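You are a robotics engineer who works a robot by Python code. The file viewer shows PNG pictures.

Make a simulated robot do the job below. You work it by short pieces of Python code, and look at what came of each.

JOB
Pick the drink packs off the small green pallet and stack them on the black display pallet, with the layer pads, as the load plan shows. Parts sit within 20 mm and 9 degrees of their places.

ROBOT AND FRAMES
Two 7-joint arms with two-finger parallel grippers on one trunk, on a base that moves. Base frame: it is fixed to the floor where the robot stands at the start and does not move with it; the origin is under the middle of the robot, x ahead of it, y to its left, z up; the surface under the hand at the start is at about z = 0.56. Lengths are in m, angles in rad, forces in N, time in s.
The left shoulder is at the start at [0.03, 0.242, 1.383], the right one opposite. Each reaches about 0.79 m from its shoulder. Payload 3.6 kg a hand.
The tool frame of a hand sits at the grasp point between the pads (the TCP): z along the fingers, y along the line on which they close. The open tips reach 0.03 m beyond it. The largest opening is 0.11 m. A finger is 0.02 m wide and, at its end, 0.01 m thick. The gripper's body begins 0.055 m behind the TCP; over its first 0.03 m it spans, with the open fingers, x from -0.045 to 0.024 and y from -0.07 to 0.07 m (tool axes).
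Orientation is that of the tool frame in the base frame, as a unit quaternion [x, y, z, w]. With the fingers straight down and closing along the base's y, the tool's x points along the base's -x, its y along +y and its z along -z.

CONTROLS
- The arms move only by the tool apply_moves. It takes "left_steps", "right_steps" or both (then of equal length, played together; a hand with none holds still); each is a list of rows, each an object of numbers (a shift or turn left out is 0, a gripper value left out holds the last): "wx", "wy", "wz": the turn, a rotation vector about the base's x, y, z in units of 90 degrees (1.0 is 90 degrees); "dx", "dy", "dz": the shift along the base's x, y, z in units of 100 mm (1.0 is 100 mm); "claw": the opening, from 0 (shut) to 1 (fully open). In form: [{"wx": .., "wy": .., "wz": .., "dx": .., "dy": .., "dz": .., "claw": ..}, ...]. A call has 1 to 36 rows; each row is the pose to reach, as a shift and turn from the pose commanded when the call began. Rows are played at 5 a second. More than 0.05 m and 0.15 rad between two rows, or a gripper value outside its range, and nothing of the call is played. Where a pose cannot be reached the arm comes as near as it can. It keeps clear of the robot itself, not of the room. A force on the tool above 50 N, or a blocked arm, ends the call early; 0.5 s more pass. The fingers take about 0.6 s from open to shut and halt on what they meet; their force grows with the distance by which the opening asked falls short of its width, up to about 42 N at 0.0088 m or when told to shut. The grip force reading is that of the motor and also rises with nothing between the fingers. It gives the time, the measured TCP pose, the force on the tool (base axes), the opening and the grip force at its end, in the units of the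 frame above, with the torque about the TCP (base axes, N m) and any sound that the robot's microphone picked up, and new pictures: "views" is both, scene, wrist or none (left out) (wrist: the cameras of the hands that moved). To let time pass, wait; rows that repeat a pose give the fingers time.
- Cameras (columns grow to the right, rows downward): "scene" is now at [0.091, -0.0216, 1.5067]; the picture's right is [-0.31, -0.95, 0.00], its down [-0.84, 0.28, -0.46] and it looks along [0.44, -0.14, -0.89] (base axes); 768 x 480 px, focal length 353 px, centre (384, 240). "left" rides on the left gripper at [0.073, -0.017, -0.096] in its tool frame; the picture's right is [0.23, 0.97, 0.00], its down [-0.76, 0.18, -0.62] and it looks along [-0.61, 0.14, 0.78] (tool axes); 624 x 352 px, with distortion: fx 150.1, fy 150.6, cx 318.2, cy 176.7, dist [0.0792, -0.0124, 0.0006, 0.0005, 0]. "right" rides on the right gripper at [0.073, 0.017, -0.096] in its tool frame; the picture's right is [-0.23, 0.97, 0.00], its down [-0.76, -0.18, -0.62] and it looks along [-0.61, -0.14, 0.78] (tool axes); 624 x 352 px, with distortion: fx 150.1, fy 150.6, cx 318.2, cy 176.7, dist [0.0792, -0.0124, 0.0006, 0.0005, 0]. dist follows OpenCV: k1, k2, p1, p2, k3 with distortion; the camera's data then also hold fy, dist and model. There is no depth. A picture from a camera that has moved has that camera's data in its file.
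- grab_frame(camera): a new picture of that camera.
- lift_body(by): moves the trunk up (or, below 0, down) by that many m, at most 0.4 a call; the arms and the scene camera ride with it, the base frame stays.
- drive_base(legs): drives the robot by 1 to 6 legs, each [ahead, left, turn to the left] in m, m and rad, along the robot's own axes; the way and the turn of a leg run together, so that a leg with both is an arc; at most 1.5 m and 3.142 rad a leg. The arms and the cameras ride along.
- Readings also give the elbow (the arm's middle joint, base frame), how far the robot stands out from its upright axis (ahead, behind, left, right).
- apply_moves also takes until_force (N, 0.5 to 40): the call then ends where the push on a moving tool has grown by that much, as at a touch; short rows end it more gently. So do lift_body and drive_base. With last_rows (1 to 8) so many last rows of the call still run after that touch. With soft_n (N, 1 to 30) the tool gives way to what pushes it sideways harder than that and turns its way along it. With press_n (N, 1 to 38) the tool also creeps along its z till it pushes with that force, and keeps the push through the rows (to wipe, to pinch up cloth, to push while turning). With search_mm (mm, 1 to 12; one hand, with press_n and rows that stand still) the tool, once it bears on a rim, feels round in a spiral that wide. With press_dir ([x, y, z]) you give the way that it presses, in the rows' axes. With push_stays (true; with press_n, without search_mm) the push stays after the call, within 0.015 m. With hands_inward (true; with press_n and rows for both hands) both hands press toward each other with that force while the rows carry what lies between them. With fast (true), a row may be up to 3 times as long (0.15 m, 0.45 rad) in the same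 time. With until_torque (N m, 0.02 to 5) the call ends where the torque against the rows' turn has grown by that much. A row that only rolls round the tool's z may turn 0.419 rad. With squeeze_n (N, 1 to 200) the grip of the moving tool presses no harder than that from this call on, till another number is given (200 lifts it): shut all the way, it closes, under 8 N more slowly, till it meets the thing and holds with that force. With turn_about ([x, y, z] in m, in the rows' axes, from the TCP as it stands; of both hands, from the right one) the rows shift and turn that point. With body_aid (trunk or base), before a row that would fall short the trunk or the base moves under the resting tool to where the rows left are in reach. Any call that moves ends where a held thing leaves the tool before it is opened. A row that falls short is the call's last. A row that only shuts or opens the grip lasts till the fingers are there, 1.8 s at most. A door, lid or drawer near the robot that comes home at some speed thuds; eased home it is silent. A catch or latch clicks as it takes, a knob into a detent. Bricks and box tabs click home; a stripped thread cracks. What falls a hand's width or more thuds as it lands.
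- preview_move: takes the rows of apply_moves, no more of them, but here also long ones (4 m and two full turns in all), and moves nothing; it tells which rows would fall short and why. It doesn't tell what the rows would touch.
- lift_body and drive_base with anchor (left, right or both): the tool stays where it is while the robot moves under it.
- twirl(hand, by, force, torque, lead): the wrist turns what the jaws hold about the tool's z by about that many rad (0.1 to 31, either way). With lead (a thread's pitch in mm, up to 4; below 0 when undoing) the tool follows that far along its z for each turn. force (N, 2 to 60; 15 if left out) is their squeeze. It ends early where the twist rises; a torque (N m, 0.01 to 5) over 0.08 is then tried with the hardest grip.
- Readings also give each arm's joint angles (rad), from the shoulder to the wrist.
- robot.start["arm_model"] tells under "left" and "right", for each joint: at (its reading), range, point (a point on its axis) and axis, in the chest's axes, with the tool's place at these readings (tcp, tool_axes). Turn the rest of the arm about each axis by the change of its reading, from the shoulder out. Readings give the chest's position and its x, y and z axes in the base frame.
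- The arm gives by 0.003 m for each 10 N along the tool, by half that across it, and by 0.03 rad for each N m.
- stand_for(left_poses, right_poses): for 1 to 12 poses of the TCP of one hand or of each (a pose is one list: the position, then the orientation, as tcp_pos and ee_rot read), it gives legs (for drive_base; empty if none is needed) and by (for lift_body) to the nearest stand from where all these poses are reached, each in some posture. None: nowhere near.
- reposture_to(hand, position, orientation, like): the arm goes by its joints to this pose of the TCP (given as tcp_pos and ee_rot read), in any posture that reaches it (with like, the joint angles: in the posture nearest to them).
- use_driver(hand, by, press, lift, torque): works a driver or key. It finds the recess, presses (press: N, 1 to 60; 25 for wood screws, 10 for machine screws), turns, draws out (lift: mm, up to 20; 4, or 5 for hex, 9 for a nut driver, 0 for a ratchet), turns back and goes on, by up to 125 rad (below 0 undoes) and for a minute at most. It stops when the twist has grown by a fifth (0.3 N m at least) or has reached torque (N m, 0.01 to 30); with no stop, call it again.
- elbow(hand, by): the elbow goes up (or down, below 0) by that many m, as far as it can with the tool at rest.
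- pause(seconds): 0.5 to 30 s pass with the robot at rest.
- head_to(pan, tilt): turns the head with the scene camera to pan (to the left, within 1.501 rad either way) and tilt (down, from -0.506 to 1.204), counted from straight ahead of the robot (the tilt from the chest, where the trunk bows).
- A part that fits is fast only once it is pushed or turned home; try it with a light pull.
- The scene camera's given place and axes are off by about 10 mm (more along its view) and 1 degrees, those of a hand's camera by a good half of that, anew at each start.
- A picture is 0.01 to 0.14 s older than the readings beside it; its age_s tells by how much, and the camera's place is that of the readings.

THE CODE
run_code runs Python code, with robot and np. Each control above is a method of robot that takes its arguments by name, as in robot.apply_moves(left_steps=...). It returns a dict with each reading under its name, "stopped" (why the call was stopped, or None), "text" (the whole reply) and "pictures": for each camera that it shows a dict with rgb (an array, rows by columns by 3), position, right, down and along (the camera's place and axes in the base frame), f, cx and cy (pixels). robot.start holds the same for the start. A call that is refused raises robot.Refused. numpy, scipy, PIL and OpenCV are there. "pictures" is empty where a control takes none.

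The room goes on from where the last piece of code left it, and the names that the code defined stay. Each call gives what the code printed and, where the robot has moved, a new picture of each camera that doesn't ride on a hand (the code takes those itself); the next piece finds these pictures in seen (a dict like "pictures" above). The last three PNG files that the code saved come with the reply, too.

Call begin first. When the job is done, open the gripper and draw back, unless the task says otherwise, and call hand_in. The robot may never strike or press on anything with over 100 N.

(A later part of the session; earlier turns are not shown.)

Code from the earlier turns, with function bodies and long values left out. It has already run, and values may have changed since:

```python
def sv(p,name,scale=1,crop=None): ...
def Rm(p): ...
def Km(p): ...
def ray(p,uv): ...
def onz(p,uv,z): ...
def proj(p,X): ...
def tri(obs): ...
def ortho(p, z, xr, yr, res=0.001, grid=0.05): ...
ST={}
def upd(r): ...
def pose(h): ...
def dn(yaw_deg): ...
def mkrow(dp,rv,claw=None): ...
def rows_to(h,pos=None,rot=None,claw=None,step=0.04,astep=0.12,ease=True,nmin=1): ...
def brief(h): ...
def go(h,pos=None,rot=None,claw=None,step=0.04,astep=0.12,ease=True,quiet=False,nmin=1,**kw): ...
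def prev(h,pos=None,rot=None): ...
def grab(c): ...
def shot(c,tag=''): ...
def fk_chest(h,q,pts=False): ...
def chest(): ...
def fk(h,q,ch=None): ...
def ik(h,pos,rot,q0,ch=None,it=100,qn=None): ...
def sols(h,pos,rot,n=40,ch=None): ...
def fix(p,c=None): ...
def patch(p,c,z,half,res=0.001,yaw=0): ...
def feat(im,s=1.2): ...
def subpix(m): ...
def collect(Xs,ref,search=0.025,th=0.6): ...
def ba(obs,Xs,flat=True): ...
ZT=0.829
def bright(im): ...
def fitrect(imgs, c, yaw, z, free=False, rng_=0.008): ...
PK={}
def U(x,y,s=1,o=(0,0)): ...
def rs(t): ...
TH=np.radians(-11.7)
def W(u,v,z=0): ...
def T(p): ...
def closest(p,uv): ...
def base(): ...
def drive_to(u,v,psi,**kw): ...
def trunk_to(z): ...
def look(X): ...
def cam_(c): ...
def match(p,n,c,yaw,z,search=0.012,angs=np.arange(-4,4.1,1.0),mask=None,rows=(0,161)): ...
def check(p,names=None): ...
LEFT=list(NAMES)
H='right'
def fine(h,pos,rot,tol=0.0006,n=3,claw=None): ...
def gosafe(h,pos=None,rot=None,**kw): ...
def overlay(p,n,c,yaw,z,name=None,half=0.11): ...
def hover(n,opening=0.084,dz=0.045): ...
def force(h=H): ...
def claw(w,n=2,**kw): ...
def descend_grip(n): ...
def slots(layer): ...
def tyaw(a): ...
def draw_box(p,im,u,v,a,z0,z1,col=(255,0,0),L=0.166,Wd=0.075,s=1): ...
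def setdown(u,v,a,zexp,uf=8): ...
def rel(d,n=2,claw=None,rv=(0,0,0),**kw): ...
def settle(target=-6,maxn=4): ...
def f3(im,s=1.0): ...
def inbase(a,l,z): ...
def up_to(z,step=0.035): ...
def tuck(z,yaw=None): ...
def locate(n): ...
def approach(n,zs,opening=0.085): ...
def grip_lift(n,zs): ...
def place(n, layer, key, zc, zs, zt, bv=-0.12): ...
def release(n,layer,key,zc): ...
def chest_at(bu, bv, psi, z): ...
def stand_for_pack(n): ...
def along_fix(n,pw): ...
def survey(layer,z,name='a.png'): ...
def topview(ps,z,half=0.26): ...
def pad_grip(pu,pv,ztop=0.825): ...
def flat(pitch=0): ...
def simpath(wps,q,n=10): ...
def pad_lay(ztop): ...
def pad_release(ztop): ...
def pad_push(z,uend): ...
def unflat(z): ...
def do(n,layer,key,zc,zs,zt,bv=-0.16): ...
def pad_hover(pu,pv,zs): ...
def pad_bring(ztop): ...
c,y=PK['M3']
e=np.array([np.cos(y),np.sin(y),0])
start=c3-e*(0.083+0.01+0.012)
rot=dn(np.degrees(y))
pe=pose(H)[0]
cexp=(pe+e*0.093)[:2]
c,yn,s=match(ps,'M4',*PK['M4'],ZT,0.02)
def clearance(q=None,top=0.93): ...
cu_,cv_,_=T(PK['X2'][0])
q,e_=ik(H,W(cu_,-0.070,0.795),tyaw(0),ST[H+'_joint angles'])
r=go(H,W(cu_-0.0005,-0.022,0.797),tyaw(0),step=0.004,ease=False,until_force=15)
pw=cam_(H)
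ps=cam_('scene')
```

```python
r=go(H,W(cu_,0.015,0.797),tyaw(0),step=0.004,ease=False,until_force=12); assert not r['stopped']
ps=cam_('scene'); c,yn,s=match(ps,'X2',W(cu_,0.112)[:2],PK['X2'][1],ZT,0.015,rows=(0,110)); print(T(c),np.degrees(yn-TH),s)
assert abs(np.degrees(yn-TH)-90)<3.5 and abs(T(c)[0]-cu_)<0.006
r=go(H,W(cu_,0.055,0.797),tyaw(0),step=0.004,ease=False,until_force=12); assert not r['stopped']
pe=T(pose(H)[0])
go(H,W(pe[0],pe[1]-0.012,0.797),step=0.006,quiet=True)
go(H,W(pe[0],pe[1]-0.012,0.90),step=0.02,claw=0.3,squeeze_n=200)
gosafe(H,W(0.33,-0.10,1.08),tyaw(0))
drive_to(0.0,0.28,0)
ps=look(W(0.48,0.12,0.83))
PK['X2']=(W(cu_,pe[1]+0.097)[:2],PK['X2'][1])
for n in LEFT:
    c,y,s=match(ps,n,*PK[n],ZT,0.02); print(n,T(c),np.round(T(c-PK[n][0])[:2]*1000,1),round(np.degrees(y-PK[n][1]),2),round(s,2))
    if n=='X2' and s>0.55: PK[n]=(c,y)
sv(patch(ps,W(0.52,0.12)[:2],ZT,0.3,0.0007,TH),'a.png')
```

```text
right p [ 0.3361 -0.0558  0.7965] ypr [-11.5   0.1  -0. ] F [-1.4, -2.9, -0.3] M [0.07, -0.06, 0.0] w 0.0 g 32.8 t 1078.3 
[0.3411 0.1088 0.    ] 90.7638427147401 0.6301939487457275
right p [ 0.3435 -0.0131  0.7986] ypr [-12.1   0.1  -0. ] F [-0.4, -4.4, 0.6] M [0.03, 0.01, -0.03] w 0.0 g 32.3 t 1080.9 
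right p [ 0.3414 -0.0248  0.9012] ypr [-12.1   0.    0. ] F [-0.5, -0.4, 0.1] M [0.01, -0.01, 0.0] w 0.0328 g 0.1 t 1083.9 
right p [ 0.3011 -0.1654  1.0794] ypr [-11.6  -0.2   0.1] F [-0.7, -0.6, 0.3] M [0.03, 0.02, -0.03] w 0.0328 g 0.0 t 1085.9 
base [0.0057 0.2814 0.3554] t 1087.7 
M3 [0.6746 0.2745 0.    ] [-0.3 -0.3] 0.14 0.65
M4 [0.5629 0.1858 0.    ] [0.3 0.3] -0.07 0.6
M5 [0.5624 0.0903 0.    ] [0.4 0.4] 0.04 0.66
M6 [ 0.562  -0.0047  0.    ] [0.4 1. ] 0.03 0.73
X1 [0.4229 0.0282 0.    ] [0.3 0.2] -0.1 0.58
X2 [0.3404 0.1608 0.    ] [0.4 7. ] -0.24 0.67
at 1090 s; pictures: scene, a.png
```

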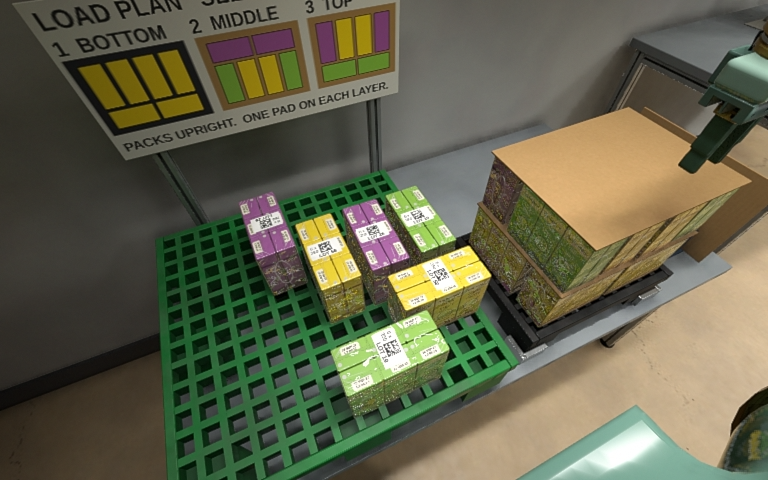

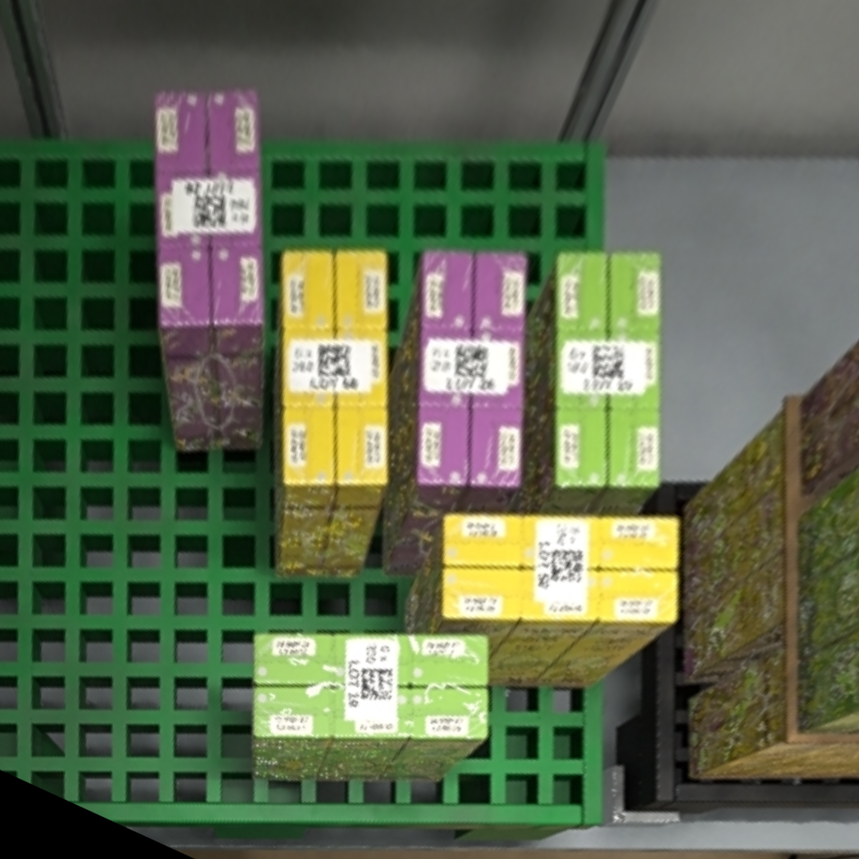

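```python
STANDS={'M6':((0.01,0.30,0),1.23),'M5':((0.01,0.36,0),1.23),'X1':((0.0,0.36,0),1.25),'X2':((0.0,0.38,0),1.25),'M4':((0.005,0.42,0),1.23),'M3':((0.025,0.38,35),1.23)}
def stand_for_pack(n): return STANDS[n]
def do3(n,key,bv,top):
    pw=approach(n,1.24 if T(pose(H)[0])[1]<-0.12 else 1.05); sv(overlay(pw,n,*PK[n],ZT),'b.png')
    q,e_=ik(H,np.r_[PK[n][0],0.83],dn(np.degrees(PK[n][1])),ST[H+'_joint angles']); cl=clearance(q,top); print('clearance',cl)
    assert cl>0.09
    along_fix(n,pw); grip_lift(n,1.04); place(n,3,key,1.060,1.24,1.43,bv)
do3('M6','cR',-0.14,0.93)
```

```text
Traceback (most recent call last):
  File "code51", line 5, in do3
    pw=approach(n,1.24 if T(pose(H)[0])[1]<-0.12 else 1.05); sv(overlay(pw,n,*PK[n],ZT),'b.png')
  File "code25", line 24, in approach
    tuck(zs); drive_to(bu,bv,psi)
    ~~~~^^^^
  File "code25", line 12, in tuck
    gosafe(H,inbase(0.40,-0.26,z),dn(h if yaw is None else h+yaw),quiet=True)
    ~~~~~~^^^^^^^^^^^^^^^^^^^^^^^^^^^^^^^^^^^^^^^^^^^^^^^^^^^^^^^^^^^^^^^^^^^
  File "code20", line 10, in gosafe
    if 'every row' not in t: raise RuntimeError(t)
                             ^^^^^^^^^^^^^^^^^^^^^
RuntimeError: right hand would fall short: row 3, 4, 5, 6, 7, 8, 9, 10 (row 3: joint 5 at its end (1 is at the shoulder); short by 0.037 m and 0.017 rad; another posture of the arm reaches the last pose; with body_aid the robot looks for a place from which the rows are in reach)
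at 1092 s; pictures: scene
```

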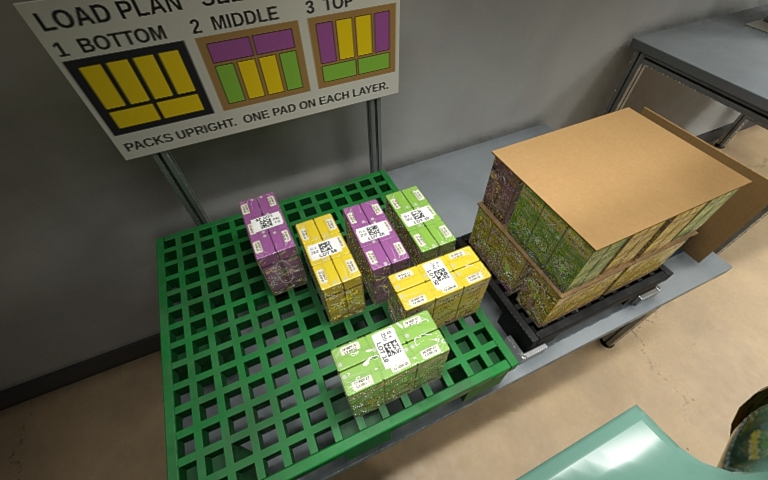

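```python
print(T(pose(H)[0]),ST[H+'_joint angles'],T(ST[H+'_elbow']))
gosafe(H,W(0.33,-0.2,1.08),tyaw(0)); gosafe(H,W(0.40,0.02,1.05),tyaw(0)); print(ST[H+'_joint angles'],T(ST[H+'_elbow']))
do3('M6','cR',-0.14,0.93)
```

```text
[ 0.316  -0.2587  1.2389] [0.538, 2.145, -0.22, 1.677, 2.866, -2.15, 0.716] [ 0.0336 -0.225   1.3671]
right p [ 0.2807 -0.2607  1.078 ] ypr [-11.8  -0.2   0.1] F [0.2, 1.1, 0.0] M [-0.02, -0.01, -0.03] w 0.0328 g 0.1 t 1093.5 
right p [ 0.3972 -0.0627  1.0479] ypr [-11.9  -0.3  -0.2] F [0.0, 0.7, 0.2] M [0.03, 0.0, -0.01] w 0.0328 g 0.1 t 1095.7 
[1.347, 1.025, -1.021, 2.175, 2.452, -2.389, 2.005] [ 0.2492 -0.212   1.1566]
base [0.0104 0.3015 0.2408] t 1097.5 
chest [0.1085, 0.2836, 1.2303] [0.9742, -0.1967, -0.1111] 
M6 scene says [0.4 1. ] 0.06 0.7
right p [ 0.5489 -0.1193  0.874 ] ypr [-12.3   0.    0.1] F [-0.1, -0.5, 0.4] M [0.0, 0.0, 0.01] w 0.0849 g 0.0 t 1106.4 
elbow [ 0.3045 -0.1233  1.1323] [1.271, 0.712, -1.412, 1.234, 1.801, -1.628, 1.025]
wrist says [-0.2 -0.7] -0.56 0.53
clearance 0.154
right p [ 0.5478 -0.1193  0.8329] ypr [-11.7   0.1  -0. ] F [0.0, -0.3, -0.6] M [-0.01, 0.03, 0.04] w 0.0849 g 0.1 t 1108.6 
right p [ 0.5481 -0.119   0.8326] ypr [-11.7   0.    0.1] F [1.8, 3.7, -0.3] M [-0.21, -0.35, 0.01] w 0.0745 g 41.4 t 1110.0 
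right p [ 0.5486 -0.1207  0.8621] ypr [-12.4   0.2  -0.4] F [-0.3, 0.8, -16.9] M [0.02, 0.04, 0.0] w 0.0745 g 42.4 t 1112.7 
chest [0.0754, 0.2895, 1.4273] [0.9801, -0.1978, -0.0181] 
base [-0.0043 -0.1324  0.8138] t 1123.4 
right p [ 0.2585 -0.4858  1.0605] ypr [78.4  0.1  0.1] F [0.2, 0.3, -14.4] M [-0.17, 0.0, 0.04] w 0.0745 g 41.5 t 1144.3 STOP stopped in row 9 (right hand): the force on the tool changed by as much as was asked; the commanded pose now lies on the row's line, as far along as the tool got
right p [ 0.2586 -0.4859  1.0606] ypr [78.4  0.   0. ] F [0.2, 0.2, -14.3] M [-0.1, -0.04, -0.01] w 0.0745 g 42.0 t 1144.9 
  settle 1.0604 [  0.2   0.3 -12.3]
  settle 1.0604 [ 0.9 -0.9 -8.6]
  settle 1.0603 [ 1.2 -1.  -2.7]
right p [ 0.2582 -0.4863  1.06  ] ypr [78.2  0.1 -0.3] F [-0.9, -0.7, -0.3] M [-0.01, -0.01, 0.0] w 0.0797 g 0.0 t 1150.9 
right p [ 0.2583 -0.4853  1.1048] ypr [78.4 -0.  -0.5] F [-0.2, 0.2, 0.3] M [-0.01, -0.01, 0.0] w 0.0797 g 0.1 t 1153.2
at 1153 s; pictures: scene, b.png, a.png
```

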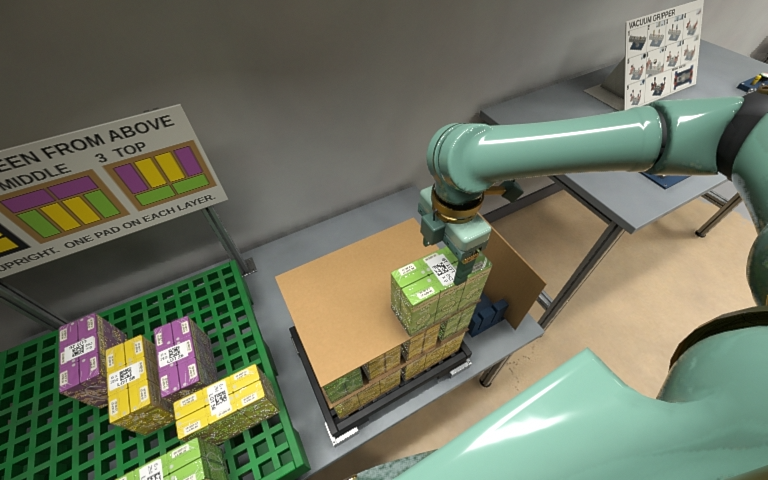

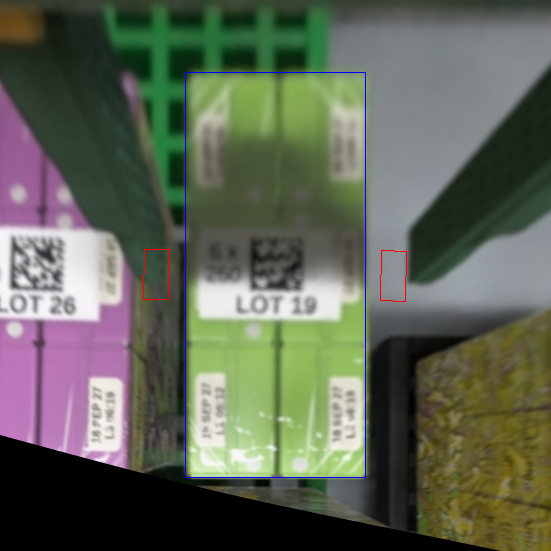

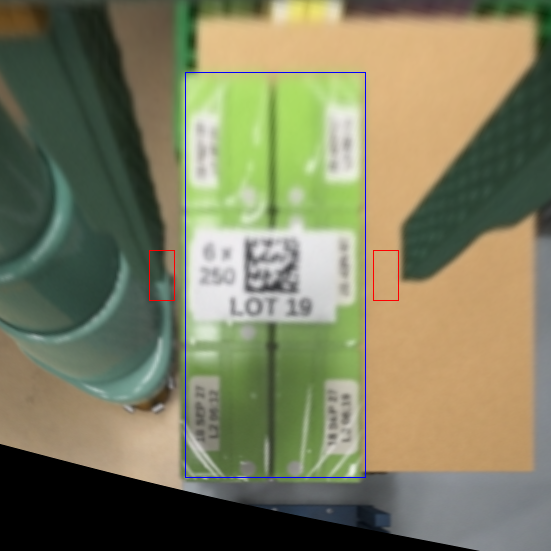

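```python
do3('M5','l4',-0.17,0.93)
do3('X1','l3',-0.14,0.93)
```

```text
base [0.0119 0.3616 0.5273] t 1162.3 
chest [0.1263, 0.3459, 1.2313] [0.9756, -0.1901, -0.1102] 
M5 scene says [0.5 0.8] 0.23 0.38
right p [ 0.5675 -0.0257  0.8738] ypr [-12.7   0.    0.3] F [0.2, 0.6, -0.2] M [0.0, 0.02, 0.01] w 0.0844 g 0.1 t 1172.6 
elbow [ 0.3232 -0.0559  1.1465] [1.353, 0.7, -1.573, 1.3, 1.84, -1.541, 1.108]
wrist says [ 1.7 -0.7] -0.45 0.55
clearance 0.225
right p [ 0.5696 -0.0252  0.8307] ypr [-13.3  -0.2   0.1] F [-0.2, -0.2, -1.2] M [-0.01, 0.02, -0.03] w 0.0844 g 0.1 t 1175.0 
right p [ 0.5697 -0.0253  0.831 ] ypr [-13.3  -0.2   0.1] F [-0.1, -0.6, 1.8] M [0.12, 0.28, 0.03] w 0.0748 g 42.0 t 1176.3 
right p [ 0.5713 -0.0267  0.8613] ypr [-13.3   0.1   0.1] F [-0.1, -0.5, -16.2] M [0.0, 0.02, 0.0] w 0.0748 g 41.6 t 1179.0 
chest [0.0951, 0.35, 1.4261] [0.9814, -0.1912, -0.0183] 
base [ 0.0036 -0.1617  0.5846] t 1190.7 
right p [ 0.3807 -0.5571  1.0598] ypr [-11.6  -0.1  -0.3] F [0.3, 0.1, -13.4] M [0.01, -0.16, 0.06] w 0.0748 g 42.2 t 1210.2 STOP stopped in row 10 (right hand): the force on the tool changed by as much as was asked; the commanded pose now lies on the row's line, as far along as the tool got
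right p [ 0.3807 -0.5571  1.0598] ypr [-11.6  -0.1  -0.3] F [-0.3, -0.9, -13.4] M [0.05, -0.17, -0.02] w 0.0748 g 42.4 t 1210.8 
  settle 1.0594 [ -0.5   0.1 -11.5]
  settle 1.0593 [-0.9 -1.  -7.9]
  settle 1.058 [-0.6 -1.8 -5.4]
right p [ 0.3792 -0.5568  1.0587] ypr [-12.2  -0.   -0.3] F [0.2, 0.0, 0.9] M [0.03, 0.0, 0.04] w 0.0795 g 0.0 t 1216.5 
right p [ 0.3809 -0.5574  1.1045] ypr [-12.1  -0.   -0.3] F [0.5, -0.3, -1.0] M [0.02, 0.0, -0.02] w 0.0795 g 0.0 t 1218.9 
base [-0.001   0.3643  0.5846] t 1225.8 
chest [0.1098, 0.352, 1.2498] [0.9754, -0.1981, -0.0965] 
X1 scene says [0.4 0.2] -0.01 0.59
right p [ 0.4197 -0.0581  0.8737] ypr [76.9  0.1  0.1] F [0.2, -0.3, 0.3] M [0.01, 0.03, 0.01] w 0.0847 g 0.0 t 1237.5 
elbow [ 0.2065 -0.1378  1.1631] [1.127, 1.086, -1.477, 1.791, 1.663, -1.491, -0.365]
wrist says [1.1 0.3] 0.56 0.62
clearance 0.185
right p [ 0.4195 -0.0575  0.8342] ypr [77.5 -0.3 -0.4] F [0.0, -0.6, 0.8] M [0.0, 0.01, -0.01] w 0.0847 g 0.0 t 1239.6 
right p [ 0.4195 -0.0576  0.8339] ypr [77.5 -0.1 -0.2] F [0.7, 0.2, 1.0] M [-0.24, -0.35, -0.05] w 0.0746 g 42.4 t 1241.0 
right p [ 0.4198 -0.0581  0.8617] ypr [77.5 -0.4 -0.3] F [-0.1, -0.3, -15.9] M [0.0, 0.01, -0.02] w 0.0746 g 42.6 t 1243.6 
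chest [0.0834, 0.357, 1.4268] [0.9798, -0.199, -0.0182] 
base [ 0.0009 -0.1304  0.2408] t 1256.9 
right p [ 0.4005 -0.4692  1.0602] ypr [-11.8  -0.4  -0.1] F [0.0, 0.2, -13.2] M [-0.06, -0.08, 0.01] w 0.0746 g 41.8 t 1273.4 STOP stopped in row 9 (right hand): the force on the tool changed by as much as was asked; the commanded pose now lies on the row's line, as far along as the tool got
right p [ 0.4003 -0.4696  1.0602] ypr [-11.8  -0.4  -0.1] F [0.4, 0.6, -14.1] M [0.02, -0.12, 0.05] w 0.0746 g 41.7 t 1274.0 
  settle 1.0602 [ -0.2   1.3 -11.2]
  settle 1.0601 [ 0.4 -1.5 -7.5]
  settle 1.0601 [ 0.8 -0.6 -5.2]
right p [ 0.3998 -0.4685  1.0595] ypr [-11.7  -0.1  -0.1] F [-0.1, 0.3, -0.1] M [0.02, -0.01, 0.02] w 0.0797 g 0.0 t 1279.8 
right p [ 0.4004 -0.4698  1.1054] ypr [-11.7  -0.1  -0.1] F [0.0, -0.4, 0.0] M [0.04, 0.01, -0.01] w 0.0797 g 0.0 t 1282.3
at 1282 s; pictures: scene, b.png, a.png
```

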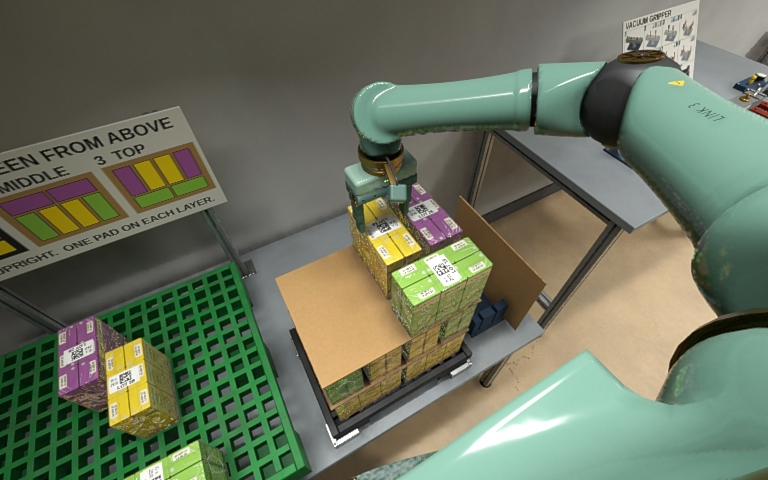

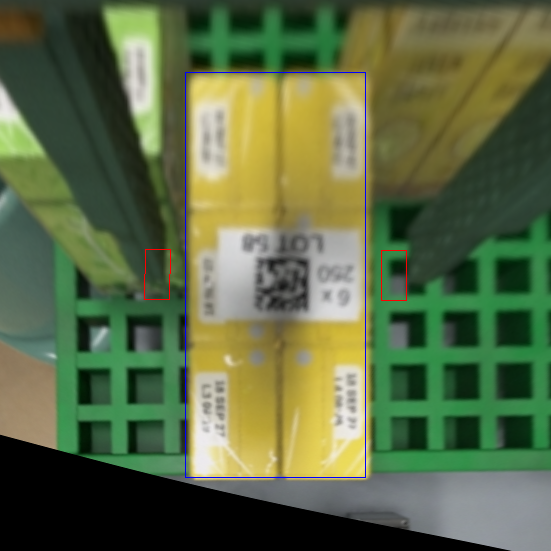

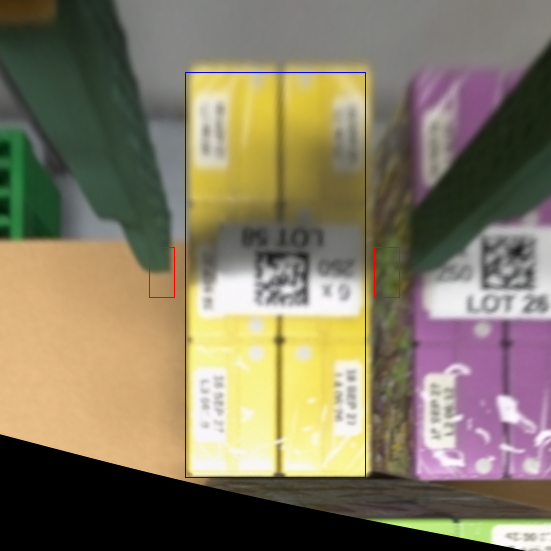

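```python
STANDS['X2']=((0.0,0.40,0),1.25); STANDS['M4']=((0.005,0.45,0),1.24)
do3('X2','cL',-0.06,0.93)
do3('M4','l2',-0.10,1.06)
```

```text
base [ 0.0005  0.4025 -0.1602] t 1289.4 
chest [0.1168, 0.3896, 1.2513] [0.9739, -0.206, -0.0957] 
X2 scene says [0.3 0.4] 0.0 0.61
right p [0.3663 0.0882 0.8743] ypr [78.1 -0.  -0.2] F [-0.4, 0.8, 0.2] M [0.01, -0.01, -0.01] w 0.0847 g 0.1 t 1300.6 
elbow [ 0.211  -0.0882  1.1488] [1.098, 1.012, -1.578, 2.142, 1.511, -1.588, 0.093]
wrist says [ 0. -0.] 0.12 0.64
clearance 0.227
right p [0.3642 0.0882 0.8311] ypr [77.8 -0.4  0.3] F [0.0, -0.4, -0.1] M [0.02, 0.04, 0.02] w 0.0847 g 0.1 t 1302.9 
right p [0.365  0.0877 0.8315] ypr [77.8 -0.4  0.3] F [2.9, -0.5, -0.4] M [0.15, 0.16, -0.05] w 0.0749 g 42.0 t 1304.3 
right p [0.366  0.0888 0.8627] ypr [78.4 -0.1 -0.1] F [0.0, 0.0, -15.7] M [0.01, 0.05, -0.01] w 0.0749 g 42.1 t 1306.4 
chest [0.0905, 0.3933, 1.4295] [0.9782, -0.2069, -0.0177] 
base [ 0.0001 -0.0586 -0.3321] t 1320.5 
right p [ 0.2945 -0.3102  1.0595] ypr [78.2 -0.2  0. ] F [0.2, 0.3, -12.8] M [0.12, 0.03, -0.01] w 0.0749 g 42.2 t 1341.5 STOP stopped in row 8 (right hand): the force on the tool changed by as much as was asked; the commanded pose now lies on the row's line, as far along as the tool got
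right p [ 0.2947 -0.3102  1.0595] ypr [78.2 -0.2  0.1] F [-0.5, -0.5, -14.4] M [0.12, 0.08, 0.02] w 0.0749 g 41.9 t 1342.1 
  settle 1.0599 [ -0.2   0.5 -12.1]
  settle 1.0598 [ 0.9 -1.4 -7.8]
  settle 1.0598 [ 1.3 -1.  -5. ]
right p [ 0.2936 -0.3114  1.0595] ypr [78.4 -0.1 -0.2] F [0.2, 0.3, 0.3] M [0.01, 0.0, 0.0] w 0.0799 g 0.0 t 1348.7 
right p [ 0.294  -0.3116  1.1064] ypr [78.2 -0.1 -0.2] F [-0.3, 0.5, -0.4] M [0.0, 0.02, 0.01] w 0.0799 g 0.1 t 1351.0 
base [ 0.0053  0.4538 -0.7905] t 1360.1 
chest [0.1338, 0.4343, 1.242] [0.9715, -0.2136, -0.1026] 
M4 scene says [0.4 0.9] -0.06 0.57
right p [0.5873 0.0684 0.875 ] ypr [-11.6  -0.2   0. ] F [-0.2, -0.4, -0.6] M [0.0, 0.0, -0.05] w 0.0847 g 0.1 t 1371.0 
elbow [0.317  0.0547 1.1497] [1.333, 0.6, -1.56, 1.178, 1.827, -1.541, 1.038]
wrist says [1.  0.8] -0.26 0.58
clearance 0.238
right p [0.5907 0.0663 0.8322] ypr [-11.5  -0.1   0. ] F [-0.9, -0.6, 0.3] M [0.0, 0.02, -0.01] w 0.0847 g 0.0 t 1373.2 
right p [0.5904 0.0669 0.8316] ypr [-11.5  -0.1  -0.1] F [0.3, 2.8, 0.2] M [-0.14, -0.31, 0.01] w 0.0745 g 41.9 t 1374.6 
right p [0.5905 0.0667 0.8604] ypr [-11.5  -0.1   0. ] F [-0.2, -0.5, -15.3] M [0.02, -0.01, 0.0] w 0.0745 g 42.2 t 1377.4 
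chest [0.105, 0.4397, 1.43] [0.9765, -0.2147, -0.0177] 
base [ 0.0045 -0.0907 -0.7905] t 1390.1 
right p [ 0.4173 -0.3804  1.0596] ypr [-11.9  -0.1   0. ] F [0.4, 0.2, -13.5] M [-0.06, -0.23, 0.06] w 0.0745 g 41.6 t 1407.7 STOP stopped in row 9 (right hand): the force on the tool changed by as much as was asked; the commanded pose now lies on the row's line, as far along as the tool got
right p [ 0.417  -0.3806  1.0595] ypr [-11.9  -0.1   0. ] F [-1.6, 0.7, -15.0] M [0.05, -0.07, 0.03] w 0.0745 g 42.3 t 1408.3 
  settle 1.0595 [  0.8  -0.8 -11.3]
  settle 1.0595 [-0.5 -1.5 -7.7]
  settle 1.0595 [ 0.   1.6 -4.4]
right p [ 0.417  -0.3799  1.0601] ypr [-11.9   0.    0. ] F [-0.4, 0.1, 0.5] M [0.0, 0.02, -0.01] w 0.0796 g 0.0 t 1414.3 
right p [ 0.4172 -0.3811  1.1075] ypr [-11.9  -0.1   0. ] F [0.5, 0.2, 0.5] M [0.0, -0.01, 0.02] w 0.0796 g 0.1 t 1416.7
at 1417 s; pictures: scene, b.png, a.png
```

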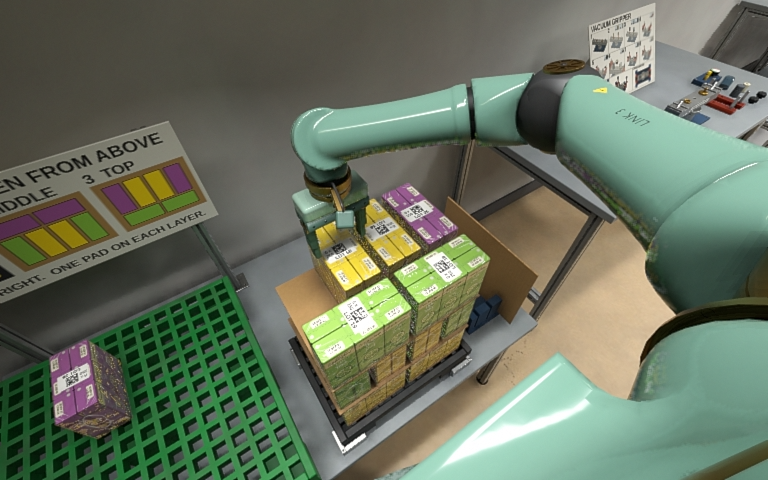

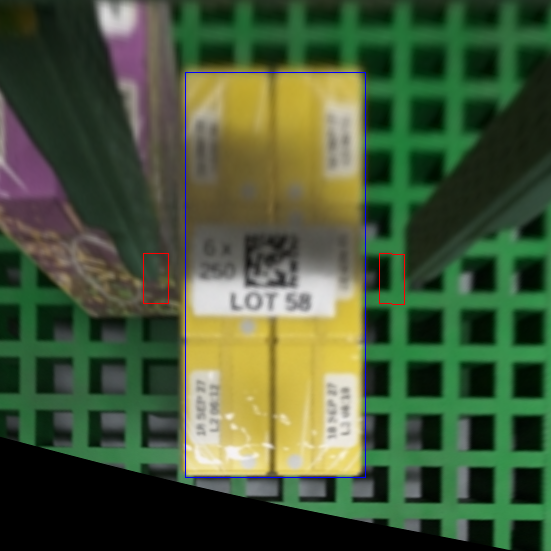

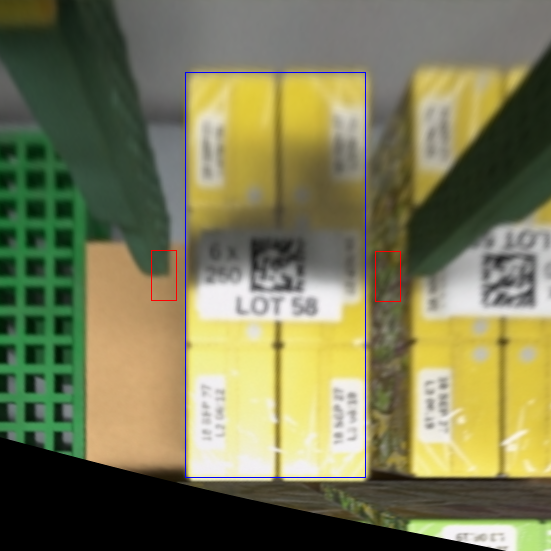

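```python
do3('M3','l1',-0.05,1.06)
up_to(1.24); gosafe(H,W(0.3,-0.47,1.30),tyaw(0))
drive_to(0.0,-0.30,0)
ps=survey(3,1.056)
```

```text
base [ 0.0205  0.3787 35.1913] t 1424.9 
chest [0.1344, 0.381, 1.2323] [0.9112, 0.3969, -0.1102] 
M3 scene says [-0.1 -0.2] 0.08 0.72
right p [0.7158 0.1332 0.8721] ypr [-10.1  -0.4  -0.1] F [0.0, 0.7, -0.5] M [0.0, -0.02, 0.03] w 0.0848 g 0.0 t 1436.4 
elbow [0.49   0.0833 1.1776] [1.382, 1.127, -1.686, 1.408, 1.885, -1.379, 1.285]
wrist says [ 0.7 -2. ] -0.79 0.5
clearance 0.271
right p [0.7181 0.1301 0.8345] ypr [-10.2   0.2  -0. ] F [-0.2, 0.6, -0.5] M [-0.02, -0.01, 0.01] w 0.0848 g 0.1 t 1438.5 
right p [0.718  0.1318 0.8348] ypr [-10.2   0.1  -0. ] F [0.4, 3.7, 0.2] M [-0.18, -0.3, -0.04] w 0.0747 g 41.8 t 1439.8 
right p [0.7158 0.1316 0.8623] ypr [-10.2   0.2  -0. ] F [0.5, 0.8, -15.8] M [-0.01, -0.02, -0.01] w 0.0747 g 42.5 t 1442.6 
chest [0.1046, 0.3671, 1.431] [0.9167, 0.3993, -0.0171] 
base [-0.0014 -0.0446 -0.2748] t 1455.6 
right p [ 0.4367 -0.291   1.0627] ypr [-11.7   0.1  -0. ] F [0.0, 0.4, -14.1] M [0.05, 0.01, 0.01] w 0.0747 g 42.3 t 1475.4 STOP stopped in row 9 (right hand): the force on the tool changed by as much as was asked; the commanded pose now lies on the row's line, as far along as the tool got
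right p [ 0.4365 -0.2915  1.062 ] ypr [-11.6  -0.2   0. ] F [0.8, 0.6, -13.6] M [0.04, 0.15, 0.06] w 0.0747 g 41.9 t 1476.0 
  settle 1.0612 [  0.2  -0.9 -12. ]
  settle 1.0611 [-1.1 -0.7 -8.3]
  settle 1.0611 [-0.5  0.1 -5.3]
right p [ 0.4368 -0.2927  1.0616] ypr [-11.5  -0.3   0.1] F [0.3, 0.2, -0.1] M [0.04, -0.01, 0.01] w 0.0794 g 0.0 t 1482.2 
right p [ 0.4355 -0.2931  1.1068] ypr [-11.5  -0.4   0.2] F [0.2, 0.1, -0.8] M [0.02, 0.02, 0.0] w 0.0794 g 0.0 t 1484.5 
right p [ 0.1982 -0.5221  1.2985] ypr [-11.7  -0.2   0.1] F [0.2, 0.8, -0.2] M [-0.03, 0.0, 0.0] w 0.0794 g 0.2 t 1488.7 
base [ 0.0022 -0.3035 -0.2748] t 1491.1 
cR M6 G [-1.8 -1. ] 0.2 0.59
cL X2 G [-1.9  0.9] 0.2 0.46
l1 M3 P [-1.4 -0.9] 0.4 0.61
l2 M4 Y [-1.3 -0.9] -0.2 0.65
l3 X1 Y [1.5 0.2] -0.3 0.66
l4 M5 P [-1.4  0.8] 0.3 0.8
at 1493 s; pictures: scene, b.png, a.png
```

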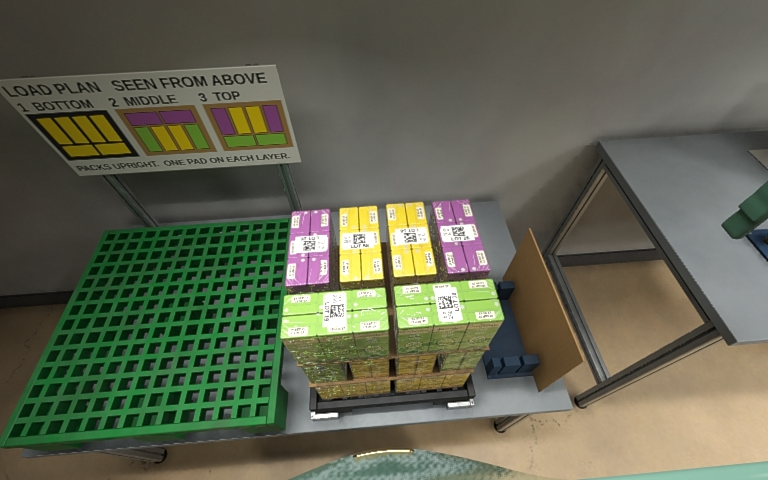

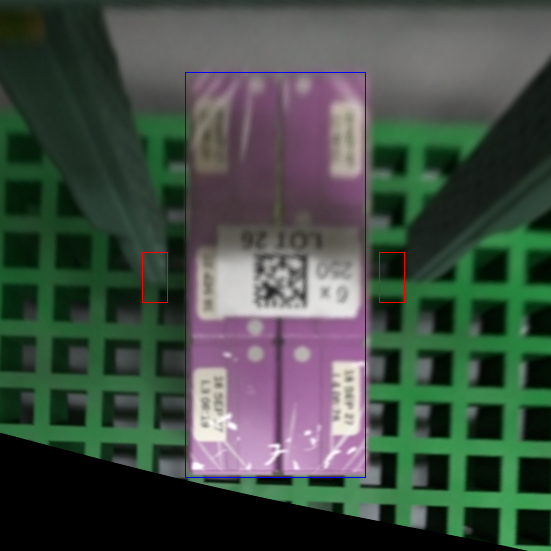

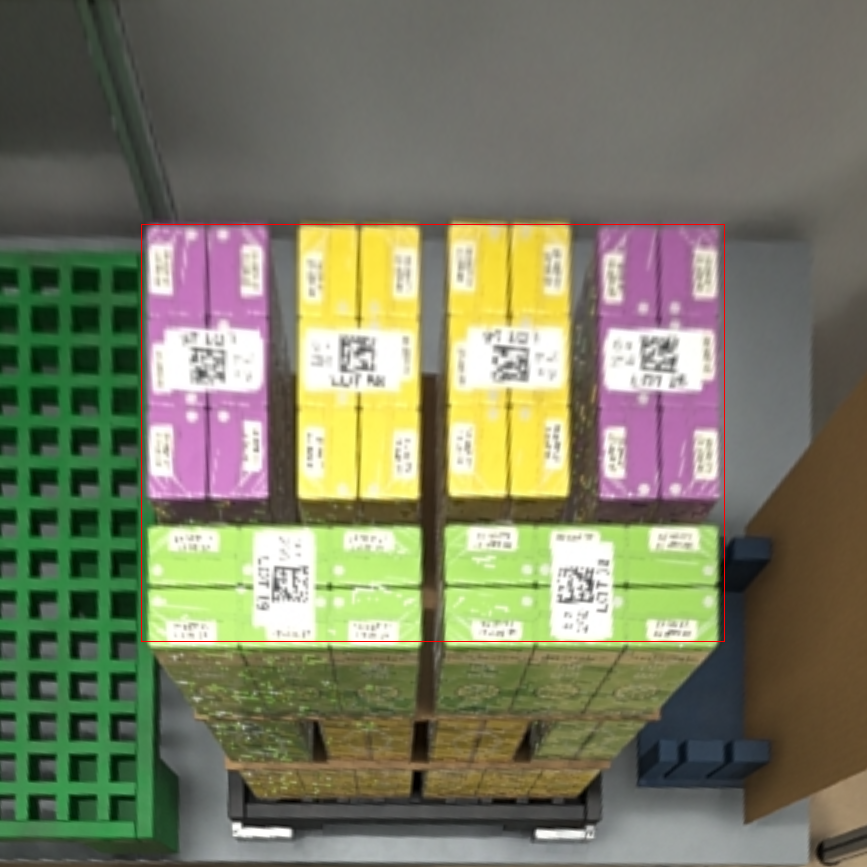

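```python
tuck(1.28); drive_to(0.0,-0.45,0); trunk_to(1.30); print(T(pose(H)[0]),T(pose('left')[0]),T(ST['left_elbow']))
look(W(0.48,-0.68,0.85))
pad_hover(0.4805,-0.7315,1.12); print(clearance(top=1.06))
```

```text
base [-0.0019 -0.4482 -0.2748] t 1497.1 
chest [-0.0695, -0.4458, 1.3003] [0.9756, -0.2096, -0.0648] 
[ 0.3968 -0.714   1.1463] [ 0.2218 -0.0042  1.1755] [-0.0247 -0.0006  1.5183]
right p [ 0.3232 -0.8138  0.8748] ypr [-11.7  -0.   -0.2] F [0.8, -0.1, -0.3] M [-0.02, 0.0, -0.01] w 0.0277 g 0.0 t 1507.4 
[ 0.2656 -0.8815  1.1905]
0.218
at 1507 s; pictures: scene, b.png
```

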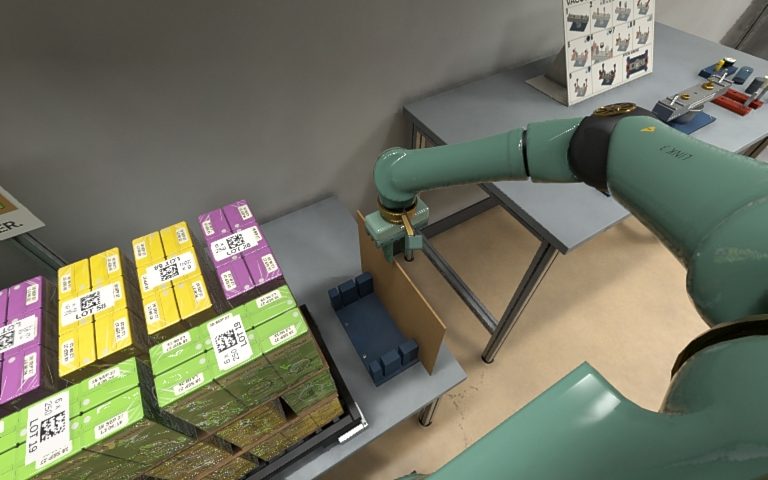

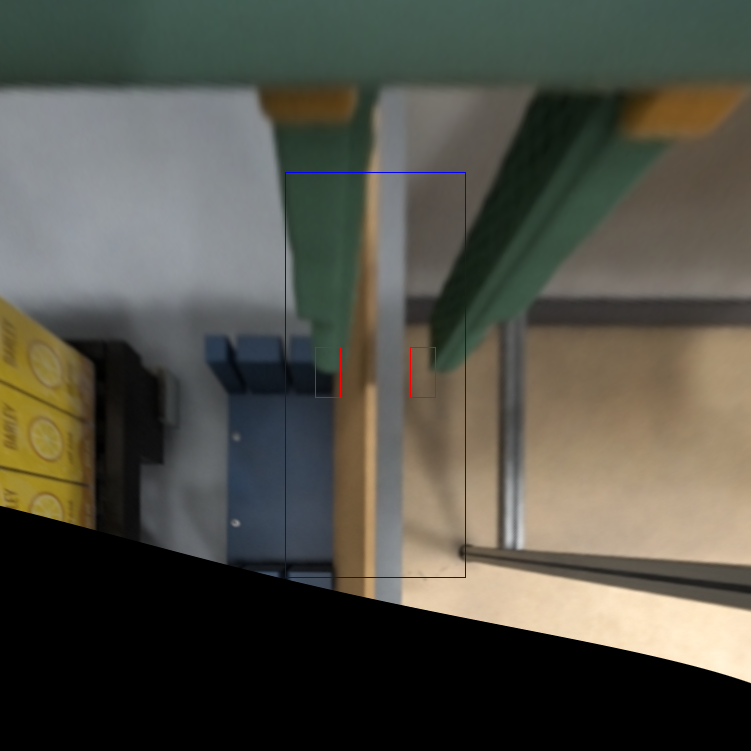

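```python
G3=pad_grip(0.4805,-0.724)
gosafe(H,W(0.4805,-0.724,1.10),tyaw(0),step=0.03)
trunk_to(1.48)
gosafe(H,W(0.4805,-0.724,1.385),tyaw(0),step=0.03); print(ST[H+'_joint angles'])
pad_bring(1.056)
```

```text
right p [ 0.3227 -0.8058  0.8347] ypr [-11.7  -0.1   0.1] F [-0.9, 1.0, -1.1] M [-0.02, 0.01, -0.01] w 0.0277 g 0.1 t 1509.6 
[-0.3 -0.4 -0.1]
right p [ 0.3227 -0.8073  0.8358] ypr [-11.9   0.1   0.2] F [-0.3, -0.4, -0.1] M [0.06, -0.04, -0.06] w 0.0031 g 25.7 t 1514.5 
[-0.1 -0.2 -0.7]
right p [ 0.3245 -0.808   0.9343] ypr [-11.4   0.2  -0. ] F [-0.1, -0.2, -0.7] M [0.02, -0.03, 0.02] w 0.0031 g 25.6 t 1519.5 
right p [ 0.3237 -0.8065  1.0984] ypr [-11.8  -0.1   0. ] F [0.0, 0.2, -0.7] M [0.03, 0.02, 0.02] w 0.0031 g 25.8 t 1521.6 
chest [-0.0907, -0.4429, 1.4773] [0.9777, -0.21, -0.0085] 
right p [ 0.3241 -0.8049  1.3852] ypr [-11.9  -0.1   0. ] F [0.9, -0.4, -0.8] M [-0.01, 0.0, 0.04] w 0.0031 g 25.9 t 1526.1 
[1.848, 0.789, -1.658, 1.538, 2.456, -2.068, 1.447]
base [-0.2941 -0.0783 -0.3321] t 1530.3 
right p [ 0.2036 -0.3836  1.1062] ypr [ 78.3   0.1 -89.8] F [0.8, -0.2, -0.2] M [0.0, 0.11, 0.02] w 0.0031 g 25.3 t 1543.5 
[0.497, 0.565, -1.072, 1.281, -1.052, -0.874, 0.852] [-0.1323 -0.4715  1.2407]
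[ 0.2743 -0.3335  1.1068] [ 0.0512 -0.0628 -0.183 ]
at 1547 s; pictures: scene, a.png, b.png
```

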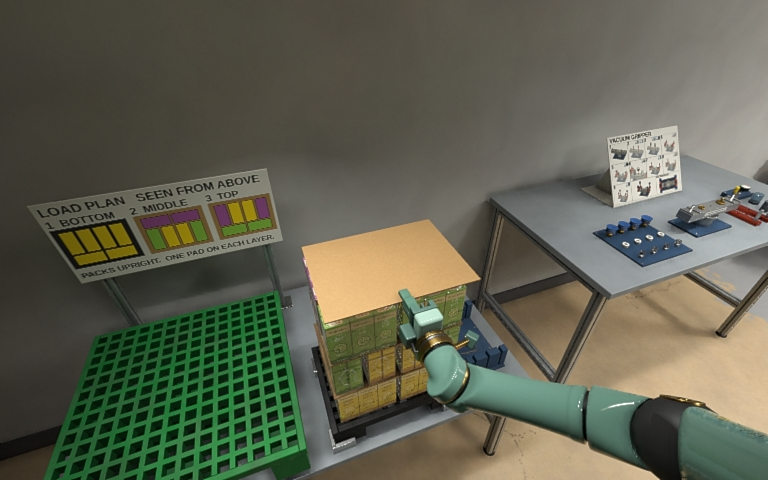

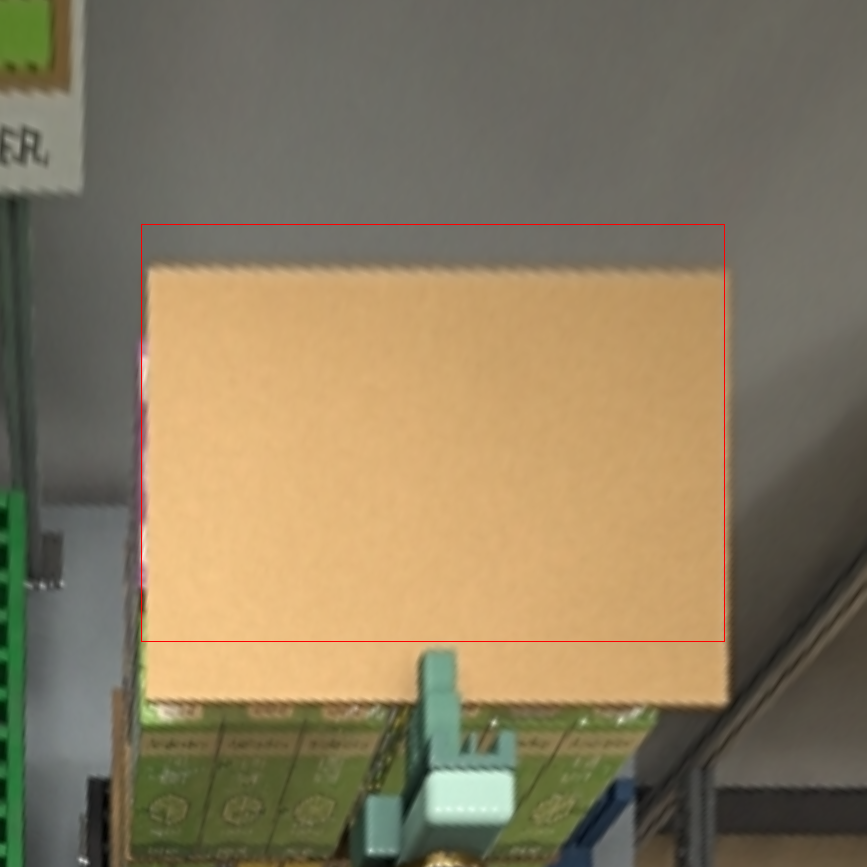

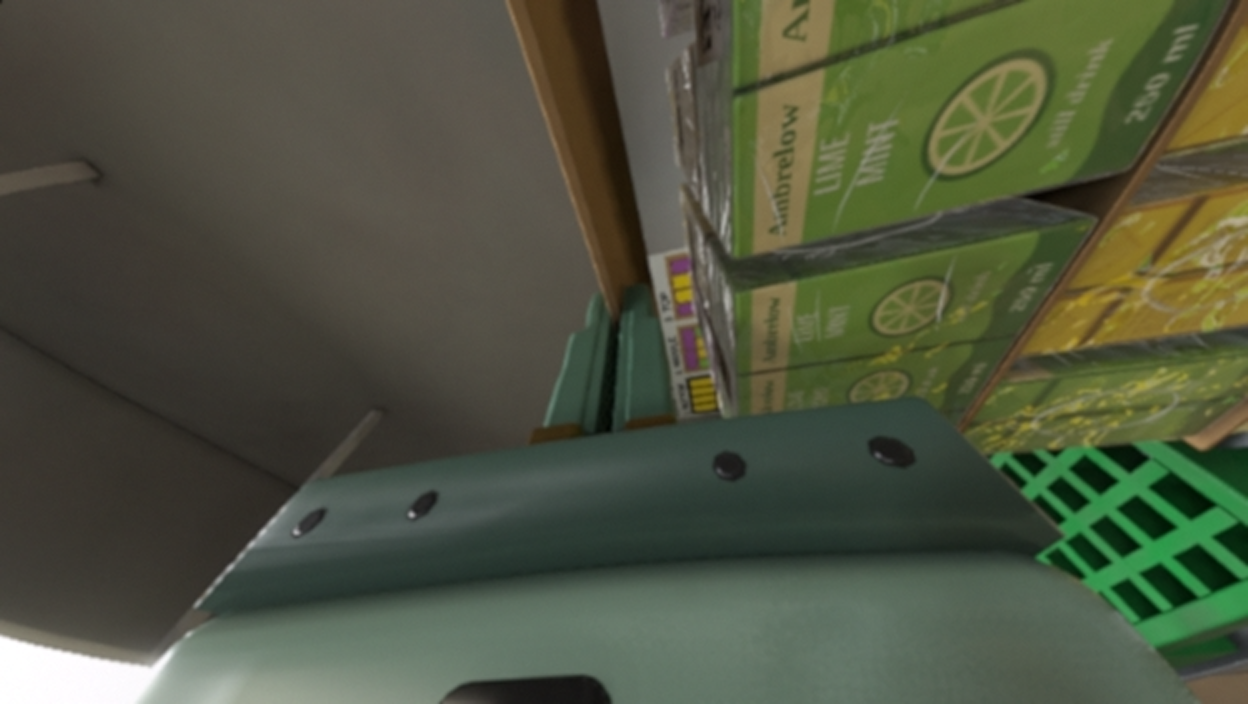

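```python
pad_lay(1.056)
if force()[2]<0.2:
    rel([0,0,-0.0012],1); print(force(),T(pose(H)[0]))
zp=pad_release(1.056)
a=topview(cam_('scene'),1.062)
pad_push(zp,0.2815)
ps=cam_('scene'); sv(np.hstack([a,topview(ps,1.062)]),'a.png')
```

```text
right p [ 0.204  -0.3803  1.0601] ypr [ 78.   -0.2 -90. ] F [-0.2, -0.4, 1.2] M [-0.09, -0.01, 0.03] w 0.0031 g 25.7 t 1553.1 STOP stopped in row 7 (right hand): the force on the tool changed by as much as was asked; the commanded pose now lies on the row's line, as far along as the tool got
[1.  0.8 1. ]
right p [ 0.2027 -0.3792  1.0589] ypr [ 78.1  -0.2 -89.9] F [1.0, 0.8, 1.0] M [-0.07, -0.03, 0.04] w 0.0031 g 26.3 t 1553.7 
[ 0.2754 -0.3302  1.0589]
right p [ 0.2029 -0.3793  1.0588] ypr [ 78.2  -0.5 -89.4] F [0.7, 0.3, 0.2] M [0.04, -0.02, -0.02] w 0.0238 g 0.1 t 1555.2 
right p [ 0.1704 -0.3775  1.0614] ypr [ 78.2   0.1 -90.1] F [0.6, 0.6, -0.1] M [0.02, 0.0, -0.05] w 0.0003 g 0.1 t 1560.6 
right p [ 0.2069 -0.3831  1.0622] ypr [ 78.2   0.1 -90.1] F [0.0, 0.0, 0.2] M [0.02, 0.01, 0.03] w 0.0003 g 0.0 t 1563.5 
[ 0.2803 -0.3332  1.0622]
at 1565 s; pictures: scene, b.png, a.png
```

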